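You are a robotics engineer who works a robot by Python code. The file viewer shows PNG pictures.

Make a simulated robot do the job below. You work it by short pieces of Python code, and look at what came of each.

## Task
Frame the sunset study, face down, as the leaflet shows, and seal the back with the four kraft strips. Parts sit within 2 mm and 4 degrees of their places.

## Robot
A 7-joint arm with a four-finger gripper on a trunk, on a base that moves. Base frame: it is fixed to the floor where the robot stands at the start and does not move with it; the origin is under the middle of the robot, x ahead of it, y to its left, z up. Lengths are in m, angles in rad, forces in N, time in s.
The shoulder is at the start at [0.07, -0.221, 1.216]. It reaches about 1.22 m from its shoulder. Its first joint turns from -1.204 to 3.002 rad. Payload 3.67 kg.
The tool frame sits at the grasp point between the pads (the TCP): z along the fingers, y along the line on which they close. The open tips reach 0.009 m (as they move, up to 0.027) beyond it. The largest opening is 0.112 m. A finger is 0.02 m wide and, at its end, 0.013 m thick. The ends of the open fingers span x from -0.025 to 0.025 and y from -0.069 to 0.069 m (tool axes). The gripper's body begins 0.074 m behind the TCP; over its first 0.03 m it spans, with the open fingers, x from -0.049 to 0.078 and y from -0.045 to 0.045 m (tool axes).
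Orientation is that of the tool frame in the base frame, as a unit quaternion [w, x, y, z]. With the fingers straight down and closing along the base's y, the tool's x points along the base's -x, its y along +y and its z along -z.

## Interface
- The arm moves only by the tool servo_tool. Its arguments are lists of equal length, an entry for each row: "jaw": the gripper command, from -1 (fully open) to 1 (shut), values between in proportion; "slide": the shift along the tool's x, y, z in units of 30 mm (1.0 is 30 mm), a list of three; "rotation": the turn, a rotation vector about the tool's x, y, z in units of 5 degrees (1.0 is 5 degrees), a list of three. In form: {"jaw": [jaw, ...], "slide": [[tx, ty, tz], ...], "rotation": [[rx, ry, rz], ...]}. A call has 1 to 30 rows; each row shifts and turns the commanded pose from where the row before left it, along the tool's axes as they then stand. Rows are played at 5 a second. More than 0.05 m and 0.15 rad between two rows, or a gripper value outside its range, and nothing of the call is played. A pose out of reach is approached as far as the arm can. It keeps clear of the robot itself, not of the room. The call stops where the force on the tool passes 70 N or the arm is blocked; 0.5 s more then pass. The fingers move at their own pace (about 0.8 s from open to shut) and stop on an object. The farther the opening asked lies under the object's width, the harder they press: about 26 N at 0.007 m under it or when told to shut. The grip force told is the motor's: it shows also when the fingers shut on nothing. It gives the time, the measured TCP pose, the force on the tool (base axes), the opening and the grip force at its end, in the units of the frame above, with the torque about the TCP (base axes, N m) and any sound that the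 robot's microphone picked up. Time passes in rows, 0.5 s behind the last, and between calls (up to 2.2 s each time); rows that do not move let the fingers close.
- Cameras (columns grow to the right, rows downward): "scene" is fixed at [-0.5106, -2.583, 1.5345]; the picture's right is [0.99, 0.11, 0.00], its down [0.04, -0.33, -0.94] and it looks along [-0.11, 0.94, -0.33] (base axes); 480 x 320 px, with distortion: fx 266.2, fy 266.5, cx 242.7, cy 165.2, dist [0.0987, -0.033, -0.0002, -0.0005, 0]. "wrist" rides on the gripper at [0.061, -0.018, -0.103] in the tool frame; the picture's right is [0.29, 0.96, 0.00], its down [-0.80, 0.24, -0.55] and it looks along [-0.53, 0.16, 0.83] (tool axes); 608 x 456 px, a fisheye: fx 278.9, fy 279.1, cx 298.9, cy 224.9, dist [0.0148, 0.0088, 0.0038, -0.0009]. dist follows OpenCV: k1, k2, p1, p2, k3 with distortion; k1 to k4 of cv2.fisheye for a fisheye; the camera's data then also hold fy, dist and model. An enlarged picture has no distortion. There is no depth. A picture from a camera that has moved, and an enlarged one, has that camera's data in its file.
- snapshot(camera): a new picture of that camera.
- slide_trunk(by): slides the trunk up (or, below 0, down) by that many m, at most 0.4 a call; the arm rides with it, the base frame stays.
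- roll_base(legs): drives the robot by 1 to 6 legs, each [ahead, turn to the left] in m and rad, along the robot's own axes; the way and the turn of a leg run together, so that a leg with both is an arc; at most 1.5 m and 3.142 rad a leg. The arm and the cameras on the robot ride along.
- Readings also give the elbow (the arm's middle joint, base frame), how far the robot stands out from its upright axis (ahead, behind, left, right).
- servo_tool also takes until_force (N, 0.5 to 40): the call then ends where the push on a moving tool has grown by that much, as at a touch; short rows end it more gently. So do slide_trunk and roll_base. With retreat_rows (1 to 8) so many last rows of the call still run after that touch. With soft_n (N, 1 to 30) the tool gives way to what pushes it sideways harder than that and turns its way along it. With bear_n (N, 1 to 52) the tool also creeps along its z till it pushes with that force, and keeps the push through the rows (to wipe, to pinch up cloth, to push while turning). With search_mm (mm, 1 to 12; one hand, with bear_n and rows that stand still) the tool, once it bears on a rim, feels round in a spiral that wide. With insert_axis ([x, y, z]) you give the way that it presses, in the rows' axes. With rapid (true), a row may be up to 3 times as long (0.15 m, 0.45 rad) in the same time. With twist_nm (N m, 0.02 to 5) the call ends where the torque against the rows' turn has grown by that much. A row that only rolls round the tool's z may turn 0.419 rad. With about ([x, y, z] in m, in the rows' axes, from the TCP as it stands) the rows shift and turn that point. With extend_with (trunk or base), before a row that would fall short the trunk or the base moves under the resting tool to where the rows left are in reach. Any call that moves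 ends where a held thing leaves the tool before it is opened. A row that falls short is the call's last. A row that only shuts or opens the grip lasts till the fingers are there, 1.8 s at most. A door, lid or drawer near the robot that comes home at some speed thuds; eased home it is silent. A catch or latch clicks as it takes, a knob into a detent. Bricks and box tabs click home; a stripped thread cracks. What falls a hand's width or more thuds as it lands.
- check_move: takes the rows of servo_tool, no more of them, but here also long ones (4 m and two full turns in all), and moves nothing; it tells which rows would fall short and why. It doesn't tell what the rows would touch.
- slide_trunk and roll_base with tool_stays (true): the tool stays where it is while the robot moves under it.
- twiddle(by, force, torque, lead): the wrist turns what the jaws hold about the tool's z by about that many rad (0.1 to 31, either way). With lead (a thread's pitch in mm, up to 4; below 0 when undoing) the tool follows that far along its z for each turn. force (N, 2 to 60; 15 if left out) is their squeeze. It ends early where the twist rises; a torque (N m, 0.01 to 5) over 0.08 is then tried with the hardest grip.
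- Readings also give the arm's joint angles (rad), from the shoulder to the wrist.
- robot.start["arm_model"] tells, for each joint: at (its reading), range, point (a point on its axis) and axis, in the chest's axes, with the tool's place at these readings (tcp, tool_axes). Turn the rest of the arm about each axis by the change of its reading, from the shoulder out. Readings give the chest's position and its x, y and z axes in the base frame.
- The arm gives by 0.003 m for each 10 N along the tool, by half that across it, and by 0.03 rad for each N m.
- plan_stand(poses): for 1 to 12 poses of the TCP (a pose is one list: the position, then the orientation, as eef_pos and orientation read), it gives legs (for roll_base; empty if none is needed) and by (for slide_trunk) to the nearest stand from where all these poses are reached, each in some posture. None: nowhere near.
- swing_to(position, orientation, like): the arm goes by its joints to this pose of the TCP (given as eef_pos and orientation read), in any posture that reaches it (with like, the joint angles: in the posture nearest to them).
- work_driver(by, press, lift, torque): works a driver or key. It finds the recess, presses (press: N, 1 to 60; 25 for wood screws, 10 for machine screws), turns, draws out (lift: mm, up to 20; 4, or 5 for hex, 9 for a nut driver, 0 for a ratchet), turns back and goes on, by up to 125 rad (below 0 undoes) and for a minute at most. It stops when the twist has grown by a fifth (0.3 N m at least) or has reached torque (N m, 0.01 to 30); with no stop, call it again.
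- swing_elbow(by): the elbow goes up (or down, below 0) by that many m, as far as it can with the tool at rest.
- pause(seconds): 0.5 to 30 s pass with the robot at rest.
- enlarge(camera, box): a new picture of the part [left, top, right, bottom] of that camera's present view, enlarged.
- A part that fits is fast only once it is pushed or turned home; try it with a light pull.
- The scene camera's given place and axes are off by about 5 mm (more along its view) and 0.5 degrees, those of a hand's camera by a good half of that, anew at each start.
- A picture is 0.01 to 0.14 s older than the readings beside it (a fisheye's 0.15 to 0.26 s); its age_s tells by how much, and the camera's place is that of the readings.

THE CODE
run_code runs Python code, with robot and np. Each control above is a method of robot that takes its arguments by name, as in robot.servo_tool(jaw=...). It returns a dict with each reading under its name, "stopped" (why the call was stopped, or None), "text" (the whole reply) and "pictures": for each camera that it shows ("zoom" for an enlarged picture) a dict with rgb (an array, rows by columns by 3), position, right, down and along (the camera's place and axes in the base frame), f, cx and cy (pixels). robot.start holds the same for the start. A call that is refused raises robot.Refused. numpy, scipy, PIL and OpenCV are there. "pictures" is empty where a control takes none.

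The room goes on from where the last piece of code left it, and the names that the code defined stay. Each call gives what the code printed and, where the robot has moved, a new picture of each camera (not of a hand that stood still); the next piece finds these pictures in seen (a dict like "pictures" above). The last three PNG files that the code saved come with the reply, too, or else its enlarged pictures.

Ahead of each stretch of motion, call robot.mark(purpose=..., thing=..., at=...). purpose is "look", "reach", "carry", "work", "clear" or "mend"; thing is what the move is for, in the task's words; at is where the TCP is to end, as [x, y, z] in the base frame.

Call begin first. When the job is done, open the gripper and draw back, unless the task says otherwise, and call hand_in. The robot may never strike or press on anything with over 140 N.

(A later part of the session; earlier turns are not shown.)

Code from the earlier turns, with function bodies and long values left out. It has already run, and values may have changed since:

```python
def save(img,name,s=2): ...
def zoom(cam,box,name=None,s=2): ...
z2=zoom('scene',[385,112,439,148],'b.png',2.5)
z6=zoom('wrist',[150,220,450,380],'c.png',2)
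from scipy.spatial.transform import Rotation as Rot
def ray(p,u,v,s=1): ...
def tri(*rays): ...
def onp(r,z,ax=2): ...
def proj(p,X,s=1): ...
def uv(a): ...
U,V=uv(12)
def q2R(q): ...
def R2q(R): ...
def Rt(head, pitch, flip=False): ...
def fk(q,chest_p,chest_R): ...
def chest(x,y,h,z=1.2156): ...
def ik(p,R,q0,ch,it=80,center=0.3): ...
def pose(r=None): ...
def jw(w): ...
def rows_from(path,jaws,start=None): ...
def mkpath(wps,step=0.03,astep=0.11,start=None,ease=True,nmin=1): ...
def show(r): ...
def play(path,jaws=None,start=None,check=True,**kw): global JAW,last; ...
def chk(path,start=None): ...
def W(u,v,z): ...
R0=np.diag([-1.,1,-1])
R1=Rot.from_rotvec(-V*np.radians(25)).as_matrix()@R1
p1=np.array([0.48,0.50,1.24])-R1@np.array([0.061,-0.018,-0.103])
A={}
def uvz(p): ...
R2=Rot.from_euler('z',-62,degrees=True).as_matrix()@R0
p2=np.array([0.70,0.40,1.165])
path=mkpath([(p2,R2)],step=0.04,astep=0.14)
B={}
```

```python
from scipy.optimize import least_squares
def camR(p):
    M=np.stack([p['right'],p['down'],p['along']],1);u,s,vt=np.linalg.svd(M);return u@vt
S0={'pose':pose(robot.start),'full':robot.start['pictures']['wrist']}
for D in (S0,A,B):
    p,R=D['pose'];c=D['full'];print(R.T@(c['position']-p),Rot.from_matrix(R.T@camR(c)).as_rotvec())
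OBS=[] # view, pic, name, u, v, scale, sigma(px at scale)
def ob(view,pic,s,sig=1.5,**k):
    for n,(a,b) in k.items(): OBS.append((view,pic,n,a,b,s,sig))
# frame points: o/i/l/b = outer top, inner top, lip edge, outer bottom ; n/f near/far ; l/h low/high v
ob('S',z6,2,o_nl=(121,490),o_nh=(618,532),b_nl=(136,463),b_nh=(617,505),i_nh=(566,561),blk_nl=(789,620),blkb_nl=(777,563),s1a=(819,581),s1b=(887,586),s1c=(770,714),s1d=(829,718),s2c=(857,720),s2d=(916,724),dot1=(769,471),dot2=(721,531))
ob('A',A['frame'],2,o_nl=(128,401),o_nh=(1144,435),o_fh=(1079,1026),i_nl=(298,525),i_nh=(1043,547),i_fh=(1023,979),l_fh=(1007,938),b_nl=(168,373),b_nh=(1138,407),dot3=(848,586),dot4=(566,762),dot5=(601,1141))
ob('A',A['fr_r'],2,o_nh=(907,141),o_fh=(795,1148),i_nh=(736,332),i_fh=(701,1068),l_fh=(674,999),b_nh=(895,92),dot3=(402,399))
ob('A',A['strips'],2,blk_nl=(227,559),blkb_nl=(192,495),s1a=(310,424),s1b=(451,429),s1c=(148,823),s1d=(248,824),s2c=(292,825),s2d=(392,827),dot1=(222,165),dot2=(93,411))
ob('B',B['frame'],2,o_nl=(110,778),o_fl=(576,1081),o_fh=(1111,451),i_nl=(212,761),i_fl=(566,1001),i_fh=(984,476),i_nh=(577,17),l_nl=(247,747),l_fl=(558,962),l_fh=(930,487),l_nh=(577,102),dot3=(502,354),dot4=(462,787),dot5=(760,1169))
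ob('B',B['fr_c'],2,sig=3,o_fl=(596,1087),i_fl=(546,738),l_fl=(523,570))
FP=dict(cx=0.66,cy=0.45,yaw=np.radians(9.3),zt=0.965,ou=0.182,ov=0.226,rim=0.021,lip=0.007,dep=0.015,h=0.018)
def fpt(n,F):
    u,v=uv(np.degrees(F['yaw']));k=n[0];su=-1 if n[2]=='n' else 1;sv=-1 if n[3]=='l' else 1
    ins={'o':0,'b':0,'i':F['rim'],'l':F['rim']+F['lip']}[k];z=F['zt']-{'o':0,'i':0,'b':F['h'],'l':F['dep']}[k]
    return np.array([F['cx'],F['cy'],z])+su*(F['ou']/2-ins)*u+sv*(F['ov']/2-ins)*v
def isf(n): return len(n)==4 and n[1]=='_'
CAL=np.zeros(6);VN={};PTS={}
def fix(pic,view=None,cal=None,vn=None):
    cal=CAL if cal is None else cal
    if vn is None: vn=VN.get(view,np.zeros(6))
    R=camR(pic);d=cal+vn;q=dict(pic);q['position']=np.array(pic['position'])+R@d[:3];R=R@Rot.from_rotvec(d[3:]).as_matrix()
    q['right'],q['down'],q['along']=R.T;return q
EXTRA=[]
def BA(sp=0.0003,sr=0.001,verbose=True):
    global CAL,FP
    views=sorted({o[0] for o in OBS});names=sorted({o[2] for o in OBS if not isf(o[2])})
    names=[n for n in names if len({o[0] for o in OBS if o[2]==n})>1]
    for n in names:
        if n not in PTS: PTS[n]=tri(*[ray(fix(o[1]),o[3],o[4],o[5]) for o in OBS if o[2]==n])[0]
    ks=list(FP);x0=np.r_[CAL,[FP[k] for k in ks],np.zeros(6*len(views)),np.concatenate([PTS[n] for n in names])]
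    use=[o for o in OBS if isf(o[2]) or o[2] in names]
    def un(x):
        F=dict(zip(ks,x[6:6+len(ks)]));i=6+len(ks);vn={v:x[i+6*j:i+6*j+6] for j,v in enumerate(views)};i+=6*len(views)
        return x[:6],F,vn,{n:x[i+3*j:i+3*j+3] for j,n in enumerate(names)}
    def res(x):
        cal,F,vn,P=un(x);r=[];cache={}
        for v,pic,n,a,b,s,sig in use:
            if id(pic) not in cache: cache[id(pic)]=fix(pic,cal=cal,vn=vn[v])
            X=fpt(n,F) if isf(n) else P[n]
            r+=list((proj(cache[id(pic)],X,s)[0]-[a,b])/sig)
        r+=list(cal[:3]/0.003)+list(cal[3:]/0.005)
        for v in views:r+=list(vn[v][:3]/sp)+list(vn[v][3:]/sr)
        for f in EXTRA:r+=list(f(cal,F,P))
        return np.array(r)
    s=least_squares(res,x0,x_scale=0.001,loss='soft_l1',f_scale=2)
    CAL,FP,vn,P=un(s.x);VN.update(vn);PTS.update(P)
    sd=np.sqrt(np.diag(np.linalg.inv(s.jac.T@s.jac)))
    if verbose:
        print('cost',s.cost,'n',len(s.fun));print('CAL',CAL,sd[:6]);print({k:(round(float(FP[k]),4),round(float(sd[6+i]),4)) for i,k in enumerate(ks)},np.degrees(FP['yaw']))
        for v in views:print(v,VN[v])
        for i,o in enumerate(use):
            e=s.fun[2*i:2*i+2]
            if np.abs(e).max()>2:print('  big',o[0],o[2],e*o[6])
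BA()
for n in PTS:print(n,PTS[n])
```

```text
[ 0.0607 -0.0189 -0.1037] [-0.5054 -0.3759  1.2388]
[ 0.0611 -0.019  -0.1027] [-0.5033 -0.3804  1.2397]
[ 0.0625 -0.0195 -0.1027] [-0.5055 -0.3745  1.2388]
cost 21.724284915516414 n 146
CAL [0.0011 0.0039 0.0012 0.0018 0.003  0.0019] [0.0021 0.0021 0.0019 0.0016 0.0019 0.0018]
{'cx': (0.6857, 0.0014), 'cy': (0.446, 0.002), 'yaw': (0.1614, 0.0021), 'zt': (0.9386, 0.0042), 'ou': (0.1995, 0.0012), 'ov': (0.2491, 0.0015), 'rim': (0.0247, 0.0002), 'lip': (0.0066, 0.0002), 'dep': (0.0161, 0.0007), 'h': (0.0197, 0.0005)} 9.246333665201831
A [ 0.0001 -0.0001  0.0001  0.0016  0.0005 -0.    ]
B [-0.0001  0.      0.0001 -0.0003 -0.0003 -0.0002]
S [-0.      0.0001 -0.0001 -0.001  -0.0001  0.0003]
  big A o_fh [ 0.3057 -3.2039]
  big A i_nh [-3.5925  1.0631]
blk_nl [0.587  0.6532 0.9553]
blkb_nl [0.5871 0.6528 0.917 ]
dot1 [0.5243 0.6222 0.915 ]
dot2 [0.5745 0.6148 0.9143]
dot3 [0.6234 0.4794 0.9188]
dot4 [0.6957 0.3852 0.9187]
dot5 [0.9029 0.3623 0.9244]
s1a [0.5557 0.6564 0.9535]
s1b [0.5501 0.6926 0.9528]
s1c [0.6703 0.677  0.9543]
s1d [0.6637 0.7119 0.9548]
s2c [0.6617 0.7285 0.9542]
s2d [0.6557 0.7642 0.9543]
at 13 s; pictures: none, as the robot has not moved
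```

```python
EXTRA[:]=[lambda cal,F,P:[(P[n][2]-(F['zt']-F['h']))/0.0002 for n in P if n.startswith(('dot','blkb','stb'))]]
BA(sp=0.0006,sr=0.002)
for n in PTS:print(n,PTS[n])
U,V=uv(np.degrees(FP['yaw']));zb=FP['zt']-FP['h']
print('frame c',uvz([FP['cx'],FP['cy'],zb]))
pb=fix(B['stands'],'B')
for n,(a,b) in dict(sp0=(334,183),sp1=(365,199),sp2=(399,218),sp3=(430,235),st0=(605,289),st3=(678,330),g0=(851,385),g1=(877,401),g2=(886,405),g3=(910,419),b0=(1069,470),b3=(1126,501)).items():print(n,uvz(onp(ray(pb,a,b,2),zb)))
for n,(a,b) in dict(g0=(840,447),g1=(866,462),gfar0=(526,822),gfar1=(549,832),gfar3=(577,844)).items():print(n,uvz(onp(ray(pb,a,b,2),zb+0.03)))
print('glass top hi',[uvz(x) if i==0 else x for i,x in enumerate(tri(ray(pb,818,814,2),ray(z2,548,125,2.5)))])
print('study top hi',[uvz(x) if i==0 else x for i,x in enumerate(tri(ray(pb,490,716,2),ray(z2,404,133,2.5)))])
print('back top hi',[uvz(x) if i==0 else x for i,x in enumerate(tri(ray(pb,1126,909,2),ray(z2,702,118,2.5)))])
save(A['stands']['rgb'],'a.png',2)
```

```text
cost 22.09593581434668 n 152
CAL [0.0002 0.0029 0.003  0.0033 0.005  0.0031] [0.0023 0.0022 0.0022 0.0022 0.0025 0.0027]
{'cx': (0.6853, 0.0017), 'cy': (0.4461, 0.0022), 'yaw': (0.162, 0.0034), 'zt': (0.9362, 0.0043), 'ou': (0.1993, 0.0013), 'ov': (0.2491, 0.0016), 'rim': (0.0247, 0.0002), 'lip': (0.0065, 0.0002), 'dep': (0.0166, 0.0007), 'h': (0.0199, 0.0004)} 9.284550858141376
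A [0.0002 0.     0.0001 0.0049 0.0009 0.    ]
B [-0.0001 -0.0002  0.0004 -0.0006 -0.0003 -0.001 ]
S [-0.      0.0002 -0.0004 -0.0023  0.0002  0.0015]
  big A i_nh [-3.371   1.0192]
blk_nl [0.586  0.6524 0.9547]
blkb_nl [0.5861 0.6522 0.9162]
dot1 [0.5232 0.6211 0.9162]
dot2 [0.5727 0.6134 0.9162]
dot3 [0.623  0.4794 0.9162]
dot4 [0.6953 0.3853 0.9162]
dot5 [0.9071 0.361  0.9162]
s1a [0.5549 0.6556 0.9529]
s1b [0.5493 0.6916 0.9524]
s1c [0.6683 0.6757 0.9542]
s1d [0.6617 0.7103 0.9549]
s2c [0.6596 0.7267 0.9543]
s2d [0.6536 0.7621 0.9546]
frame c [0.7483 0.3297 0.9162]
sp0 [0.6849 0.076  0.9162]
sp1 [0.6937 0.0761 0.9162]
sp2 [0.7037 0.0759 0.9162]
sp3 [0.713  0.0757 0.9162]
st0 [0.7612 0.0879 0.9162]
st3 [0.7851 0.0875 0.9162]
g0 [0.8371 0.0999 0.9162]
g1 [0.8468 0.0994 0.9162]
g2 [0.8498 0.0997 0.9162]
g3 [0.8587 0.0994 0.9162]
b0 [0.9106 0.1115 0.9162]
b3 [0.9331 0.1118 0.9162]
g0 [0.8363 0.0995 0.9462]
g1 [0.8453 0.0991 0.9462]
gfar0 [ 0.8357 -0.1027  0.9462]
gfar1 [ 0.8446 -0.1031  0.9462]
gfar3 [ 0.8555 -0.1034  0.9462]
glass top hi [array([0.8297, 0.1228, 1.0872]), [0.0007, 0.0007]]
study top hi [array([0.7635, 0.1158, 1.0872]), [0.0041, 0.0041]]
back top hi [array([0.9017, 0.1292, 1.0864]), [0.0022, 0.0022]]
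at 13 s; pictures: a.png
```

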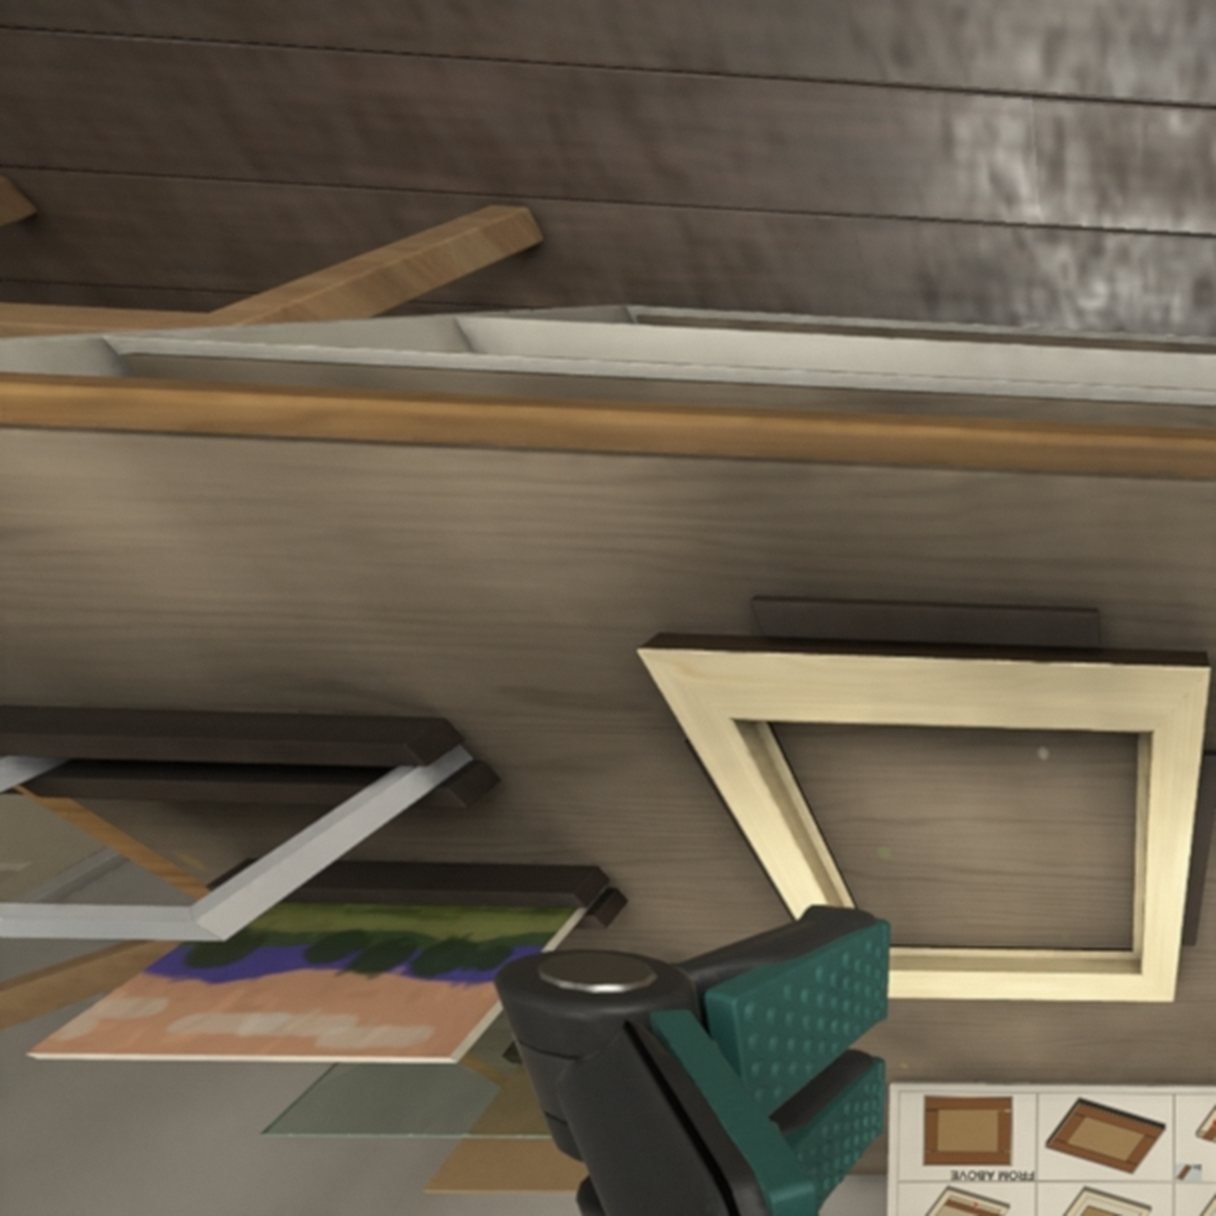

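```python
HD=np.degrees(FP['yaw'])
pa=fix(A['stands'],'A')
print(uvz(tri(ray(pa,455,1060,2),ray(pb,490,716,2))[0]),uvz(onp(ray(pa,263,1134,2),1.064)))
path=mkpath([(W(0.847,0.012,1.14),Rt(HD,90,True))],step=0.04,astep=0.14);chk(path)
r=play(path,np.linspace(-1,jw(0.05),len(path)))
C={};C['pose']=pose();C['full']=r['pictures']['wrist'] if 'wrist' in r['pictures'] else robot.snapshot(camera='wrist')['pictures']['wrist']
```

```text
[0.7731 0.0822 1.0633] [ 0.8436 -0.1008  1.064 ]
10 rows: every row is in reach
t 15.1 pos [0.8327 0.1504 1.1396] uvz [0.8461 0.0141 1.1396] pitch 89.89 xhead 9.08 xz 0.09 F [0.3, 0.7, -0.3] T [-0.03, -0.03, -0.03] open 0.0504 grip 0.1 stopped None
    joint angles: [2.222, 1.211, 1.045, 1.775, 1.803, 1.616, -0.419] | joints allow a turn about the tool's z of: [3.491, -2.443]
at 15 s; pictures: scene, wrist
```

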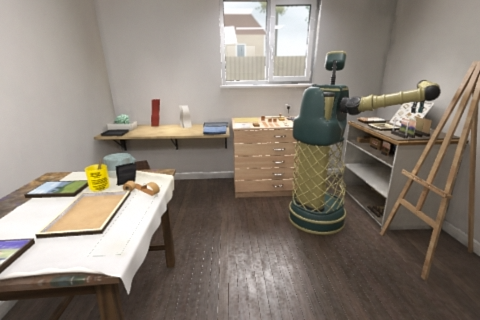

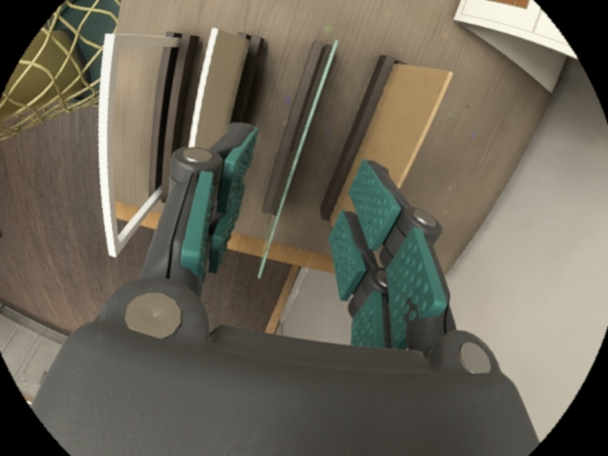

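```python
C['g']=zoom('wrist',[225,30,400,290],'a.png',2)
C['l']=zoom('wrist',[95,20,280,265],'b.png',2)
C['r']=zoom('wrist',[300,0,500,150],'c.png',2)
```

```text
at 15 s; pictures: a.png, b.png, c.png
```

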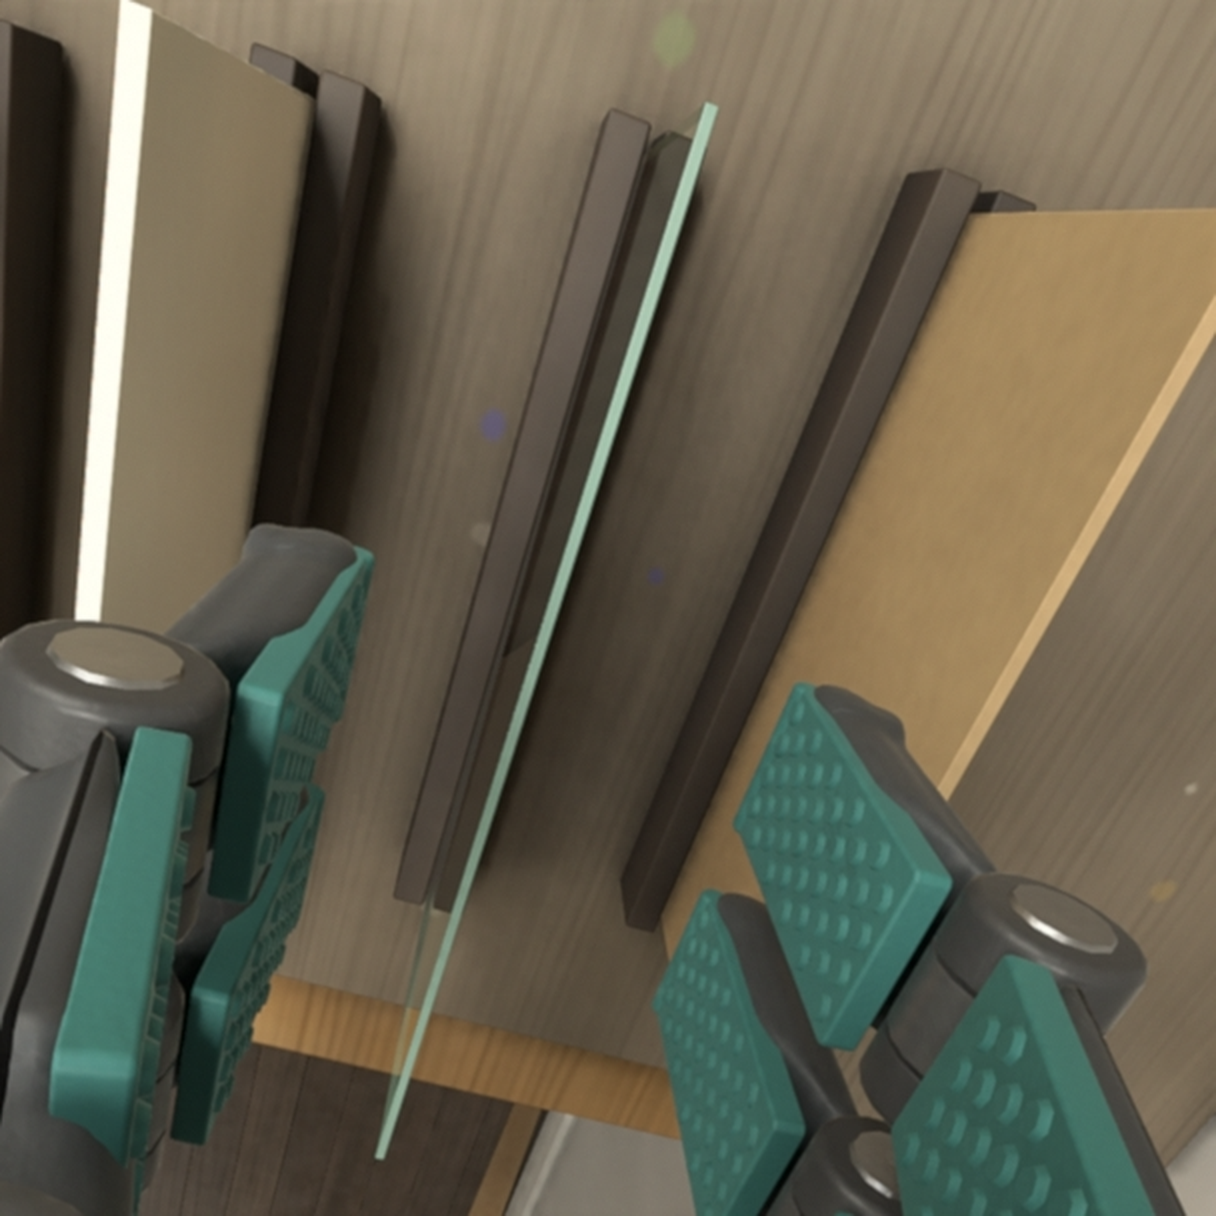

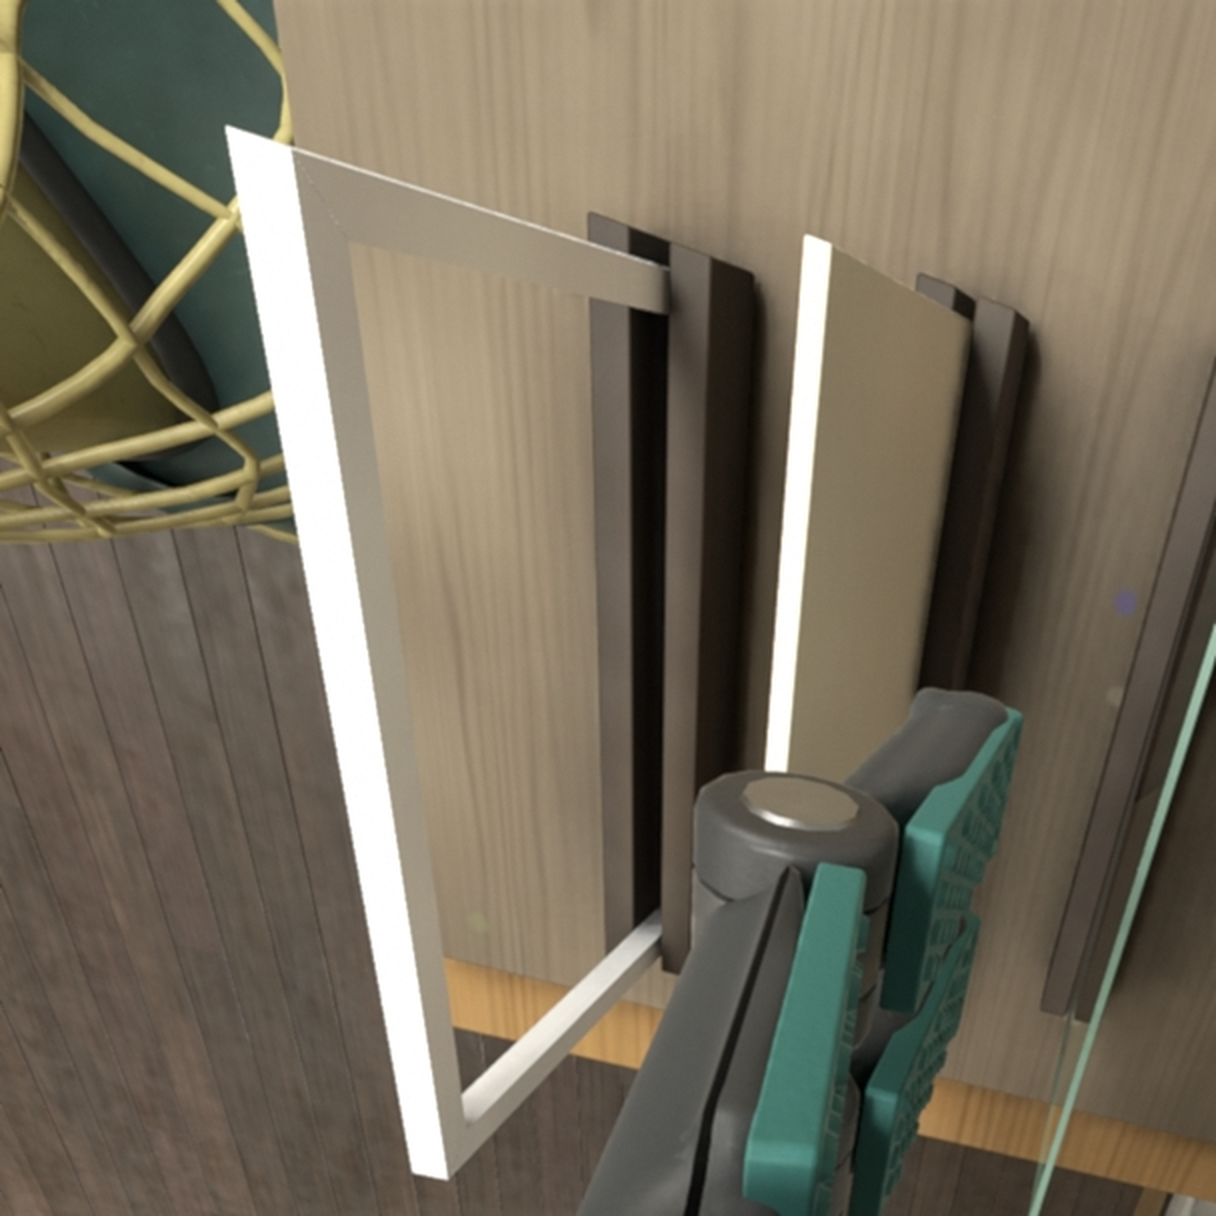

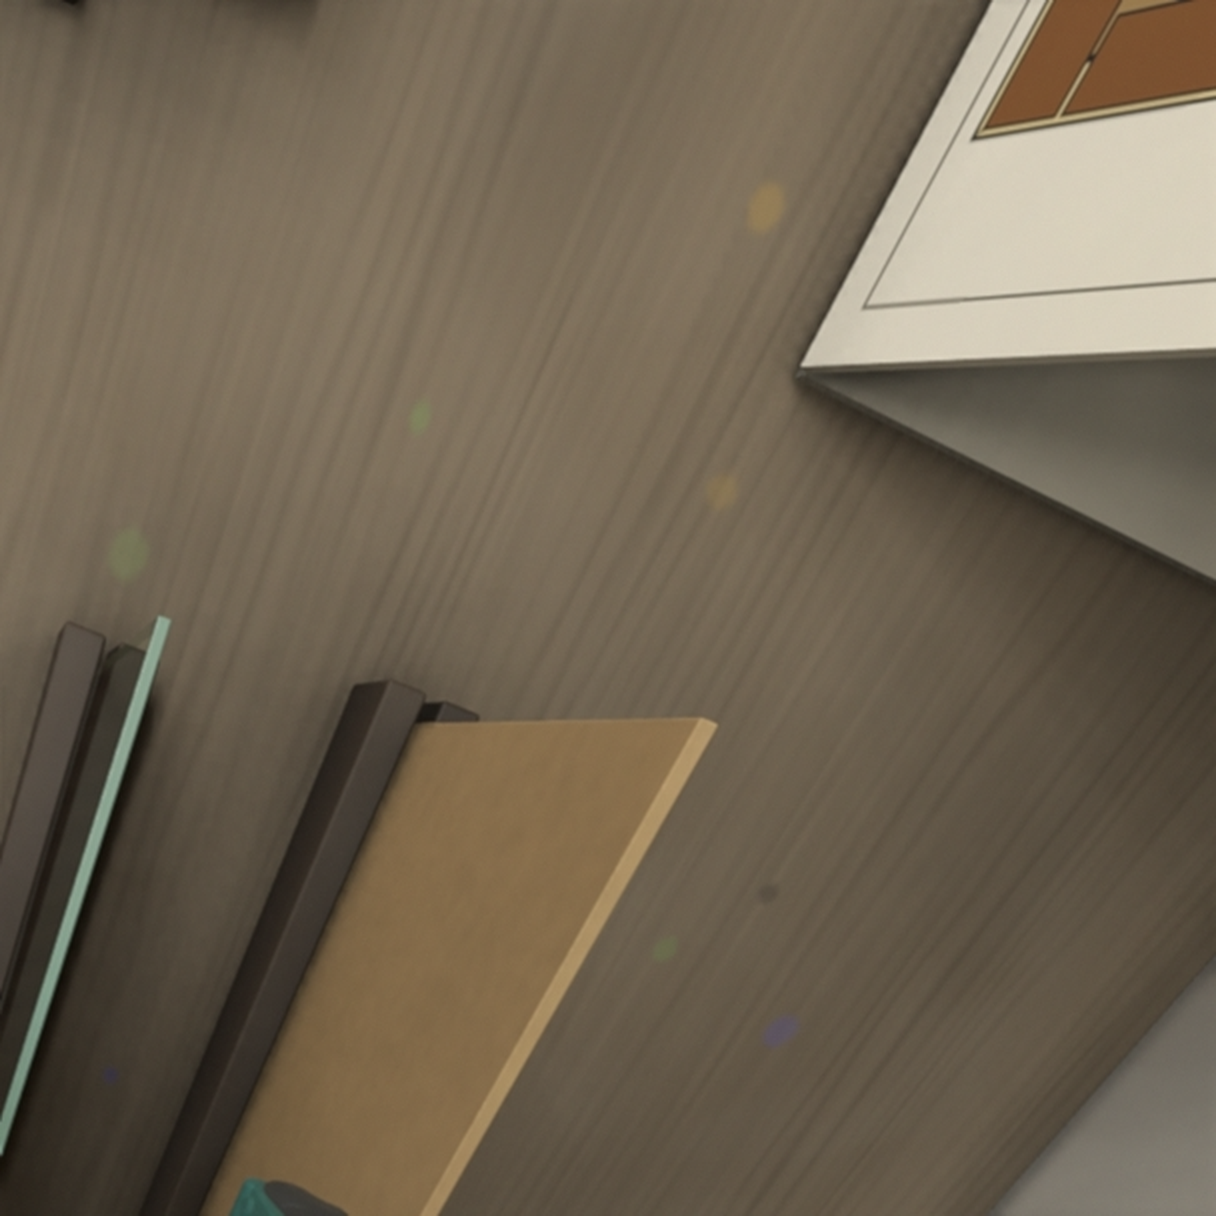

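```python
CP=np.array([0.061,-0.0184,-0.1033]);CR=camR(dict(right=[0.2887,0.9574,0],down=[-0.7973,0.2404,-0.5537],along=[-0.5301,0.1598,0.8327]))
def campose(pic):
    R=camR(pic)@CR.T;return np.array(pic['position'])-R@CP,R
for D,k in ((S0,'full'),(A,'full'),(A,'leaf'),(A,'frame'),(B,'full'),(B,'frame'),(C,'full'),(C,'g')):
    p,R=campose(D[k]);p0,R0_=D['pose'];print(k,p,p-p0,Rot.from_matrix(R@R0_.T).as_rotvec(),Rot.from_matrix(R@R0.T).as_rotvec())
print('cmd',p1,Rot.from_matrix(R1@R0.T).as_rotvec(),p2,W(0.847,0.012,1.14))
ob('B',B['stands'],2,gl_h=(818,814),sd_h=(491,716),bk_h=(1125,909),dot6=(912,357),dot7=(1143,351),dot8=(711,519),dot9=(1193,913),sg_h0=(840,447),sg_l0=(526,822),ss_h0=(579,347),ss_h3=(658,385),sp_h3=(394,288),sb_h0=(1073,531))
ob('B',B['frame'],2,dot10=(760,1169))
ob('C',C['g'],2,gl_h=(711,104),gl_l=(380,1159),dot6=(674,40),dot8=(493,425),sg_h0=(612,107),sg_l0=(394,897),ss_h0=(253,42),ss_h3=(365,84),sb_h0=(945,167))
ob('C',C['l'],2,sd_h=(819,238),sp_h3=(711,258),ss_h0=(919,273),spc_h0=(225,125),spc_h1=(293,148))
ob('C',C['r'],2,bk_h=(709,721),gl_h=(164,618),dot6=(127,554),dot7=(419,417),dot5=(766,207),lf_l=(801,367))
ob('A',A['stands'],2,gl_l=(263,1133),sd_h=(456,1060),spc_h0=(193,906),spc_h1=(225,939),ss_h0=(577,875),lf_l=(891,1084))
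ob('A',A['frame'],2,lf_l=(579,1173))
OBS[:]=[o for o in OBS if o[2]!='dot10']
BA(sp=0.0005,sr=0.002)
for n in PTS:print(n,uvz(PTS[n]))
```

```text
full [0.2839 0.4567 1.159 ] [ 0.0005 -0.0005  0.0005] [ 0.0003 -0.002  -0.0002] [ 0.0003 -0.     -0.0002]
full [0.579  0.5193 1.173 ] [ 0.0004 -0.0011 -0.0003] [-0.0022 -0.0034 -0.004 ] [ 0.1101 -0.4272 -0.1041]
leaf [0.579  0.5193 1.173 ] [ 0.0004 -0.0011 -0.0003] [-0.0022 -0.0034 -0.004 ] [ 0.1101 -0.4272 -0.1041]
frame [0.579  0.5193 1.173 ] [ 0.0004 -0.0011 -0.0003] [-0.0022 -0.0034 -0.004 ] [ 0.1101 -0.4272 -0.1041]
full [0.7006 0.3998 1.1649] [-0.0015  0.0008 -0.0005] [-0.0005 -0.0015  0.0002] [ 0.0004  0.0005 -1.0837]
frame [0.7006 0.3998 1.1649] [-0.0015  0.0008 -0.0005] [-0.0005 -0.0015  0.0002] [ 0.0004  0.0005 -1.0837]
full [0.8333 0.148  1.1392] [ 0.0006 -0.0024 -0.0004] [0.0003 0.001  0.0005] [-0.0005  0.0032 -1.4118]
g [0.8333 0.148  1.1392] [ 0.0006 -0.0024 -0.0004] [0.0003 0.001  0.0005] [-0.0005  0.0032 -1.4118]
cmd [0.5793 0.5193 1.1735] [ 0.113  -0.4217 -0.1031] [0.7   0.4   1.165] [0.834  0.1485 1.14  ]
cost 59.665444160315204 n 239
CAL [0.0013 0.0012 0.0036 0.0016 0.0037 0.0016] [0.002  0.0019 0.0021 0.0018 0.002  0.0023]
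{'cx': (0.6872, 0.0014), 'cy': (0.4459, 0.002), 'yaw': (0.1617, 0.0026), 'zt': (0.9326, 0.0036), 'ou': (0.201, 0.001), 'ov': (0.2511, 0.0012), 'rim': (0.0249, 0.0002), 'lip': (0.0066, 0.0002), 'dep': (0.0166, 0.0007), 'h': (0.0201, 0.0004)} 9.263238814331997
A [0.0002 0.0001 0.     0.0043 0.0001 0.    ]
B [ 0.      0.0003  0.0003 -0.0046  0.0001  0.001 ]
C [-0.0001 -0.0003  0.0001  0.0014  0.0007 -0.0045]
S [-0.0001 -0.     -0.0003 -0.001  -0.0002  0.0026]
  big A i_nh [-3.6438  1.3401]
  big A ss_h0 [-2.7105 17.8997]
blk_nl [0.6848 0.5504 0.9512]
blkb_nl [0.685  0.5501 0.9125]
dot1 [0.6174 0.5294 0.9125]
dot2 [0.6653 0.5138 0.9125]
dot3 [0.6936 0.3725 0.9125]
dot4 [0.7502 0.2671 0.9125]
dot5 [0.9582 0.208  0.9125]
s1a [0.6545 0.5586 0.9494]
s1b [0.6547 0.5953 0.9488]
s1c [0.7705 0.5602 0.9507]
s1d [0.7696 0.5956 0.9513]
s2c [0.7702 0.6122 0.9507]
s2d [0.7699 0.6484 0.9509]
bk_h [0.9261 0.1021 1.06  ]
dot6 [0.8495 0.1158 0.9125]
dot7 [0.9045 0.1578 0.9125]
dot8 [0.8314 0.0249 0.9125]
gl_h [0.8479 0.0905 1.0602]
gl_l [ 0.8469 -0.1076  1.0612]
lf_l [0.9801 0.1882 0.9172]
sb_h0 [0.9137 0.1087 0.9418]
sd_h [0.775  0.079  1.0606]
sg_h0 [0.8389 0.097  0.9434]
sg_l0 [ 0.8384 -0.1126  0.9408]
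sp_h3 [0.7136 0.0734 0.942 ]
spc_h0 [0.6918 0.0671 1.0566]
spc_h1 [0.7032 0.0672 1.0606]
ss_h0 [0.7624 0.0852 0.9417]
ss_h3 [0.7865 0.0853 0.9417]
at 15 s; pictures: none, as the robot has not moved
```

```python
OBS[:]=[o for o in OBS if not(o[0]=='A' and o[2] in('ss_h0',))]
def toolpic(pic,cal):
    q=dict(pic);q['position']=CP+CR@cal[:3];R=CR@Rot.from_rotvec(cal[3:]).as_matrix();q['right'],q['down'],q['along']=R.T;return q
PAD=[] # pic, side, xi (0..3 from +x), back?, opening idx, u,v
for side,xi,bk,a,b in [(1,0,0,797,685),(1,1,0,733,826),(1,2,0,701,892),(1,3,0,653,1003),(-1,0,0,375,556),(-1,1,0,343,716),(-1,2,0,325,795),(1,0,1,921,879),(1,1,1,823,1046),(1,2,1,778,1128),(-1,0,1,279,698),(-1,1,1,247,899),(-1,2,1,225,1003),(-1,3,1,205,1144)]:PAD.append((C['g'],side,xi,bk,0,a,b))
for side,xi,bk,a,b in [(1,0,0,1065,191),(1,1,0,986,312),(1,2,0,949,364),(1,3,0,890,459),(1,1,1,1155,555),(1,2,1,1095,623),(1,3,1,1000,716),(-1,1,0,170,97),(-1,2,0,165,165),(-1,3,0,163,290)]:PAD.append((z6,side,xi,bk,1,a,b))
for side,xi,bk,a,b in [(-1,0,0,577,889),(-1,1,0,572,1055),(-1,2,0,568,1130),(-1,0,1,301,1020),(-1,1,1,0,0)][:4]:PAD.append((A['frame'],side,xi,bk,1,a,b))
def padres(x):
    cal=x[:6];zt=x[6:8];L=x[8];xo,xin=x[9:11];dy=x[11];r=[]
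    for pic,side,xi,bk,oi,a,b in PAD:
        X=[[xo,xin,-xin,-xo][xi],side*([0.0504,0.112][oi]/2+dy+x[12]*bk),zt[oi]-bk*L]
        r+=list((proj(toolpic(pic,cal),X,2)[0]-[a,b])/3)
    return np.r_[r,cal[:3]/0.003,cal[3:]/0.005,(xo-0.025)/0.0005,(xin-0.005)/0.0005,dy/0.001,(zt[1]-0.009)/0.0005]
s=least_squares(padres,np.r_[np.zeros(6),0.025,0.009,0.035,0.025,0.005,0,0],x_scale=0.001)
sd=np.sqrt(np.diag(np.linalg.inv(s.jac.T@s.jac)));print(s.cost,s.x,'\n',sd,'\n',(s.fun*3).round(1));print('cam offset in tool',CR@s.x[:3])
PADFIT=s
```

```text
13.944787025516183 [ 0.0006 -0.0013  0.0049 -0.003   0.0008  0.0009  0.0257  0.0089  0.0441  0.0247  0.0053  0.0003  0.0019] 
 [0.0003 0.0005 0.0007 0.0032 0.0027 0.0014 0.0006 0.0005 0.0004 0.0002 0.0001 0.0002 0.0002] 
 [-0.1  0.1  1.1 -1.2  2.3  1.4  0.2  1.8  0.5  1.6 -1.   0.1  0.6 -1.6  0.1 -3.3  0.6 -0.3 -0.3 -2.2  1.7  0.1 -2.7  4.7  2.5 -4.  -3.6  2.4 -2.9
  2.   0.5 -2.2  0.6  2.7  0.2 -0.5 -1.2  1.3 -1.1 -3.1  1.3  2.3 -0.2 -5.4  1.8  2.8 -0.9 -1.3  1.4 -0.3 -0.1 -1.1  0.9  2.6 -1.   1.   0.6 -1.3
  4.9 -1.8  0.5  0.5 -1.8  2.1  0.8 -0.8]
cam offset in tool [-0.0014  0.0011  0.0048]
at 15 s; pictures: none, as the robot has not moved
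```

```python
cov=np.linalg.inv(PADFIT.jac.T@PADFIT.jac)[:6,:6]+np.diag([0.0003**2]*3+[0.001**2]*3);Lw=np.linalg.cholesky(np.linalg.inv(cov)).T;cal0=PADFIT.x[:6].copy()
EXTRA[1:]=[lambda cal,F,P:Lw@(cal-cal0)]
proj0=proj
for fs in (0.99,0.995,1.0,1.005,1.01):
    def proj(p,X,s=1):
        q=dict(p);q['f']=p['f']*fs;return proj0(q,X,s)
    print('--- fs',fs);BA(sp=0.0007,sr=0.002)
proj=proj0
```

```text
--- fs 0.99
cost 42.789290410857575 n 243
CAL [ 0.0003 -0.0005  0.0048  0.0013  0.0046  0.0013] [0.0004 0.0005 0.0007 0.0016 0.0018 0.0013]
{'cx': (0.6853, 0.0008), 'cy': (0.4463, 0.0007), 'yaw': (0.163, 0.0019), 'zt': (0.9323, 0.0011), 'ou': (0.201, 0.0005), 'ov': (0.2511, 0.0006), 'rim': (0.0249, 0.0001), 'lip': (0.0066, 0.0002), 'dep': (0.0169, 0.0007), 'h': (0.02, 0.0004)} 9.338089210047931
A [ 0.0009  0.0006 -0.0007  0.0034  0.0019  0.0013]
B [-0.0002  0.001   0.0012 -0.0028  0.0001  0.0003]
C [-0.0003 -0.0002  0.      0.0001 -0.0006 -0.0048]
S [ 0.0002 -0.0001  0.0004  0.0003  0.0016  0.0018]
  big A i_nh [-3.7337  1.695 ]
--- fs 0.995
cost 38.41248344300465 n 243
CAL [ 0.0004 -0.0006  0.0047  0.001   0.0039  0.0015] [0.0004 0.0005 0.0007 0.0017 0.0017 0.0013]
{'cx': (0.6858, 0.0007), 'cy': (0.4459, 0.0007), 'yaw': (0.1622, 0.0018), 'zt': (0.9318, 0.0011), 'ou': (0.2008, 0.0005), 'ov': (0.2508, 0.0006), 'rim': (0.0249, 0.0001), 'lip': (0.0066, 0.0002), 'dep': (0.0167, 0.0007), 'h': (0.02, 0.0004)} 9.293857592838373
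A [ 0.0006  0.0004 -0.0005  0.0046  0.0013  0.001 ]
B [-0.      0.0008  0.001  -0.0034 -0.      0.0006]
C [-0.0003 -0.0004  0.0001  0.0006 -0.     -0.0048]
S [ 0.0002  0.      0.0001 -0.0003  0.0011  0.0022]
  big A i_nh [-3.7364  1.4802]
--- fs 1.0
cost 37.68796919791738 n 243
CAL [ 0.0004 -0.0007  0.0046  0.0006  0.0033  0.0016] [0.0004 0.0005 0.0007 0.0017 0.0017 0.0013]
{'cx': (0.6862, 0.0007), 'cy': (0.4454, 0.0007), 'yaw': (0.1614, 0.0018), 'zt': (0.9313, 0.0011), 'ou': (0.2006, 0.0005), 'ov': (0.2506, 0.0006), 'rim': (0.0248, 0.0001), 'lip': (0.0066, 0.0002), 'dep': (0.0166, 0.0007), 'h': (0.02, 0.0004)} 9.250236108306346
A [ 0.0003  0.0002 -0.0003  0.0059  0.0007  0.0007]
B [ 0.0001  0.0006  0.0007 -0.004  -0.0001  0.0008]
C [-0.0002 -0.0005  0.0001  0.0011  0.0006 -0.0048]
S [ 0.0001  0.0001 -0.0002 -0.0008  0.0006  0.0026]
  big A i_nh [-3.7019  1.2365]
--- fs 1.005
cost 40.69755685065678 n 243
CAL [ 0.0005 -0.0008  0.0045  0.0002  0.0026  0.0017] [0.0004 0.0005 0.0007 0.0018 0.0016 0.0013]
{'cx': (0.6867, 0.0007), 'cy': (0.4449, 0.0007), 'yaw': (0.1607, 0.0018), 'zt': (0.9307, 0.0011), 'ou': (0.2004, 0.0005), 'ov': (0.2504, 0.0006), 'rim': (0.0248, 0.0001), 'lip': (0.0066, 0.0002), 'dep': (0.0165, 0.0007), 'h': (0.0201, 0.0004)} 9.208206011525007
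A [ 0.0001  0.     -0.0002  0.0072  0.0001  0.0005]
B [ 0.0003  0.0005  0.0005 -0.0045 -0.0001  0.0011]
C [-0.0002 -0.0006  0.0001  0.0017  0.0013 -0.0047]
S [ 0.      0.0001 -0.0005 -0.0013  0.0001  0.003 ]
  big A i_nh [-3.64    0.9777]
--- fs 1.01
cost 47.35237584389836 n 243
CAL [ 0.0005 -0.0009  0.0043 -0.0002  0.002   0.0018] [0.0004 0.0005 0.0007 0.0018 0.0016 0.0013]
{'cx': (0.6872, 0.0008), 'cy': (0.4445, 0.0007), 'yaw': (0.16, 0.0018), 'zt': (0.9302, 0.0012), 'ou': (0.2002, 0.0005), 'ov': (0.2501, 0.0006), 'rim': (0.0247, 0.0001), 'lip': (0.0066, 0.0002), 'dep': (0.0163, 0.0007), 'h': (0.0201, 0.0004)} 9.168391844769745
A [-0.0001 -0.0001  0.      0.0085 -0.0004  0.0002]
B [ 0.0004  0.0003  0.0003 -0.005  -0.0002  0.0013]
C [-0.0002 -0.0007  0.0002  0.0024  0.002  -0.0046]
S [-0.0001  0.0002 -0.0009 -0.0018 -0.0003  0.0034]
  big A i_nl [-3.1332  0.0925]
  big A i_nh [-3.5677  0.7187]
at 15 s; pictures: none, as the robot has not moved
```

```python
BA(sp=0.001,sr=0.004)
for n in PTS:print(n,uvz(PTS[n]))
U,V=uv(np.degrees(FP['yaw']));HD=np.degrees(FP['yaw'])
def intool(pic,X,view):
    c=fix(pic,view);Xc=camR(c).T@(X-c['position']);t=toolpic(pic,CAL);return t['position']+camR(t)@Xc
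for n in ('gl_h','gl_l','sg_h0','sg_l0','dot6','dot8'):print(n,intool(C['g'],PTS[n],'C'))
print(np.linalg.norm(PTS['gl_h']-PTS['gl_l']))
```

```text
cost 29.0899672935333 n 243
CAL [ 0.0005 -0.0008  0.0047  0.0003  0.0024  0.0014] [0.0004 0.0005 0.0007 0.0022 0.002  0.0015]
{'cx': (0.6859, 0.001), 'cy': (0.4453, 0.0009), 'yaw': (0.1608, 0.0024), 'zt': (0.9311, 0.0014), 'ou': (0.2005, 0.0007), 'ov': (0.2505, 0.0008), 'rim': (0.0249, 0.0001), 'lip': (0.0065, 0.0002), 'dep': (0.0167, 0.0007), 'h': (0.0199, 0.0004)} 9.214429221651523
A [ 0.0001  0.0008 -0.0003  0.0084  0.0017  0.0019]
B [ 0.0001  0.0005  0.0009 -0.0034 -0.0003  0.0009]
C [-0.0003 -0.0008  0.0003  0.0016  0.0014 -0.0071]
S [ 0.0002 -0.0001 -0.0004 -0.0007  0.0018  0.0048]
  big A i_nh [-3.7894  1.0579]
blk_nl [0.6838 0.5496 0.9501]
blkb_nl [0.684  0.5495 0.9112]
dot1 [0.6165 0.5289 0.9111]
dot2 [0.6643 0.5132 0.9111]
dot3 [0.6924 0.3721 0.9111]
dot4 [0.7487 0.267  0.9111]
dot5 [0.9555 0.2081 0.9112]
s1a [0.6536 0.558  0.9482]
s1b [0.6538 0.5946 0.9477]
s1c [0.7688 0.559  0.95  ]
s1d [0.7679 0.5943 0.9507]
s2c [0.7685 0.6109 0.9501]
s2d [0.7684 0.647  0.9503]
bk_h [0.9239 0.1028 1.0585]
dot6 [0.8475 0.1162 0.9111]
dot7 [0.9023 0.158  0.9112]
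dot8 [0.8296 0.0254 0.9112]
gl_h [0.8462 0.0912 1.0586]
gl_l [ 0.8457 -0.1077  1.0582]
lf_l [0.9775 0.1886 0.9155]
sb_h0 [0.9114 0.1092 0.9407]
sd_h [0.7735 0.0796 1.0589]
sg_h0 [0.837  0.0974 0.9422]
sg_l0 [ 0.8368 -0.1115  0.9396]
sp_h3 [0.7121 0.0736 0.9406]
spc_h0 [0.6906 0.0676 1.0548]
spc_h1 [0.7019 0.0677 1.0587]
ss_h0 [0.761  0.0856 0.9414]
ss_h3 [0.7848 0.0857 0.9404]
gl_h [0.0787 0.001  0.08  ]
gl_l [-0.1201 -0.0003  0.0799]
sg_h0 [ 0.0847 -0.0075  0.1965]
sg_l0 [-0.1243 -0.0085  0.1985]
dot6 [0.1033 0.0032 0.2276]
dot8 [ 0.0126 -0.015   0.2274]
0.19883162858336698
at 15 s; pictures: none, as the robot has not moved
```

```python
def cur():
    return campose(robot.snapshot(camera='wrist')['pictures']['wrist'])
def rel(pr,d=(0,0,0),rv=(0,0,0)):
    p,R=pr;return p+R@np.array(d,float),R@Rot.from_rotvec(rv).as_matrix()
c0=cur()
g=rel(c0,(-0.0207,0.0003,0.071),(0,0,0.0065));mid=rel(c0,(-0.0207,0.0003,0.045),(0,0,0.0065))
robot.mark(purpose='reach',thing='glass pane',at=[float(a) for a in g[0]])
path=mkpath([mid,g],step=0.018,start=c0);n=len(path)
r=play(path+[g]*3,list(np.linspace(jw(0.05),jw(0.02),n))+[1,1,1],start=c0)
c1=cur();print(uvz(c1[0]),uvz(g[0]),Rot.from_matrix(g[1].T@c1[1]).as_rotvec())
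G={'pose':c1}
G['z']=zoom('wrist',[200,60,420,330],'a.png',2)
zoom('scene',[385,105,439,141],'b.png',2.5);
```

```text
t 17.6 pos [0.8355 0.1284 1.0667] uvz [ 0.8453 -0.007   1.0667] pitch 89.74 xhead 9.08 xz 0.24 F [1.0, 0.9, 1.7] T [-0.01, -0.06, 0.05] open 0.0019 grip 21.7 stopped None
    mean force: [0.3, 0.27, 0.26] | joint angles: [2.152, 1.271, 1.016, 1.819, 1.731, 1.532, -0.429] | joints allow a turn about the tool's z of: [3.316, -2.443]
[ 0.846  -0.0063  1.0669] [ 0.8463 -0.0079  1.0682] [-0.0008  0.0006 -0.0064]
at 18 s; pictures: scene, wrist, a.png, b.png
```

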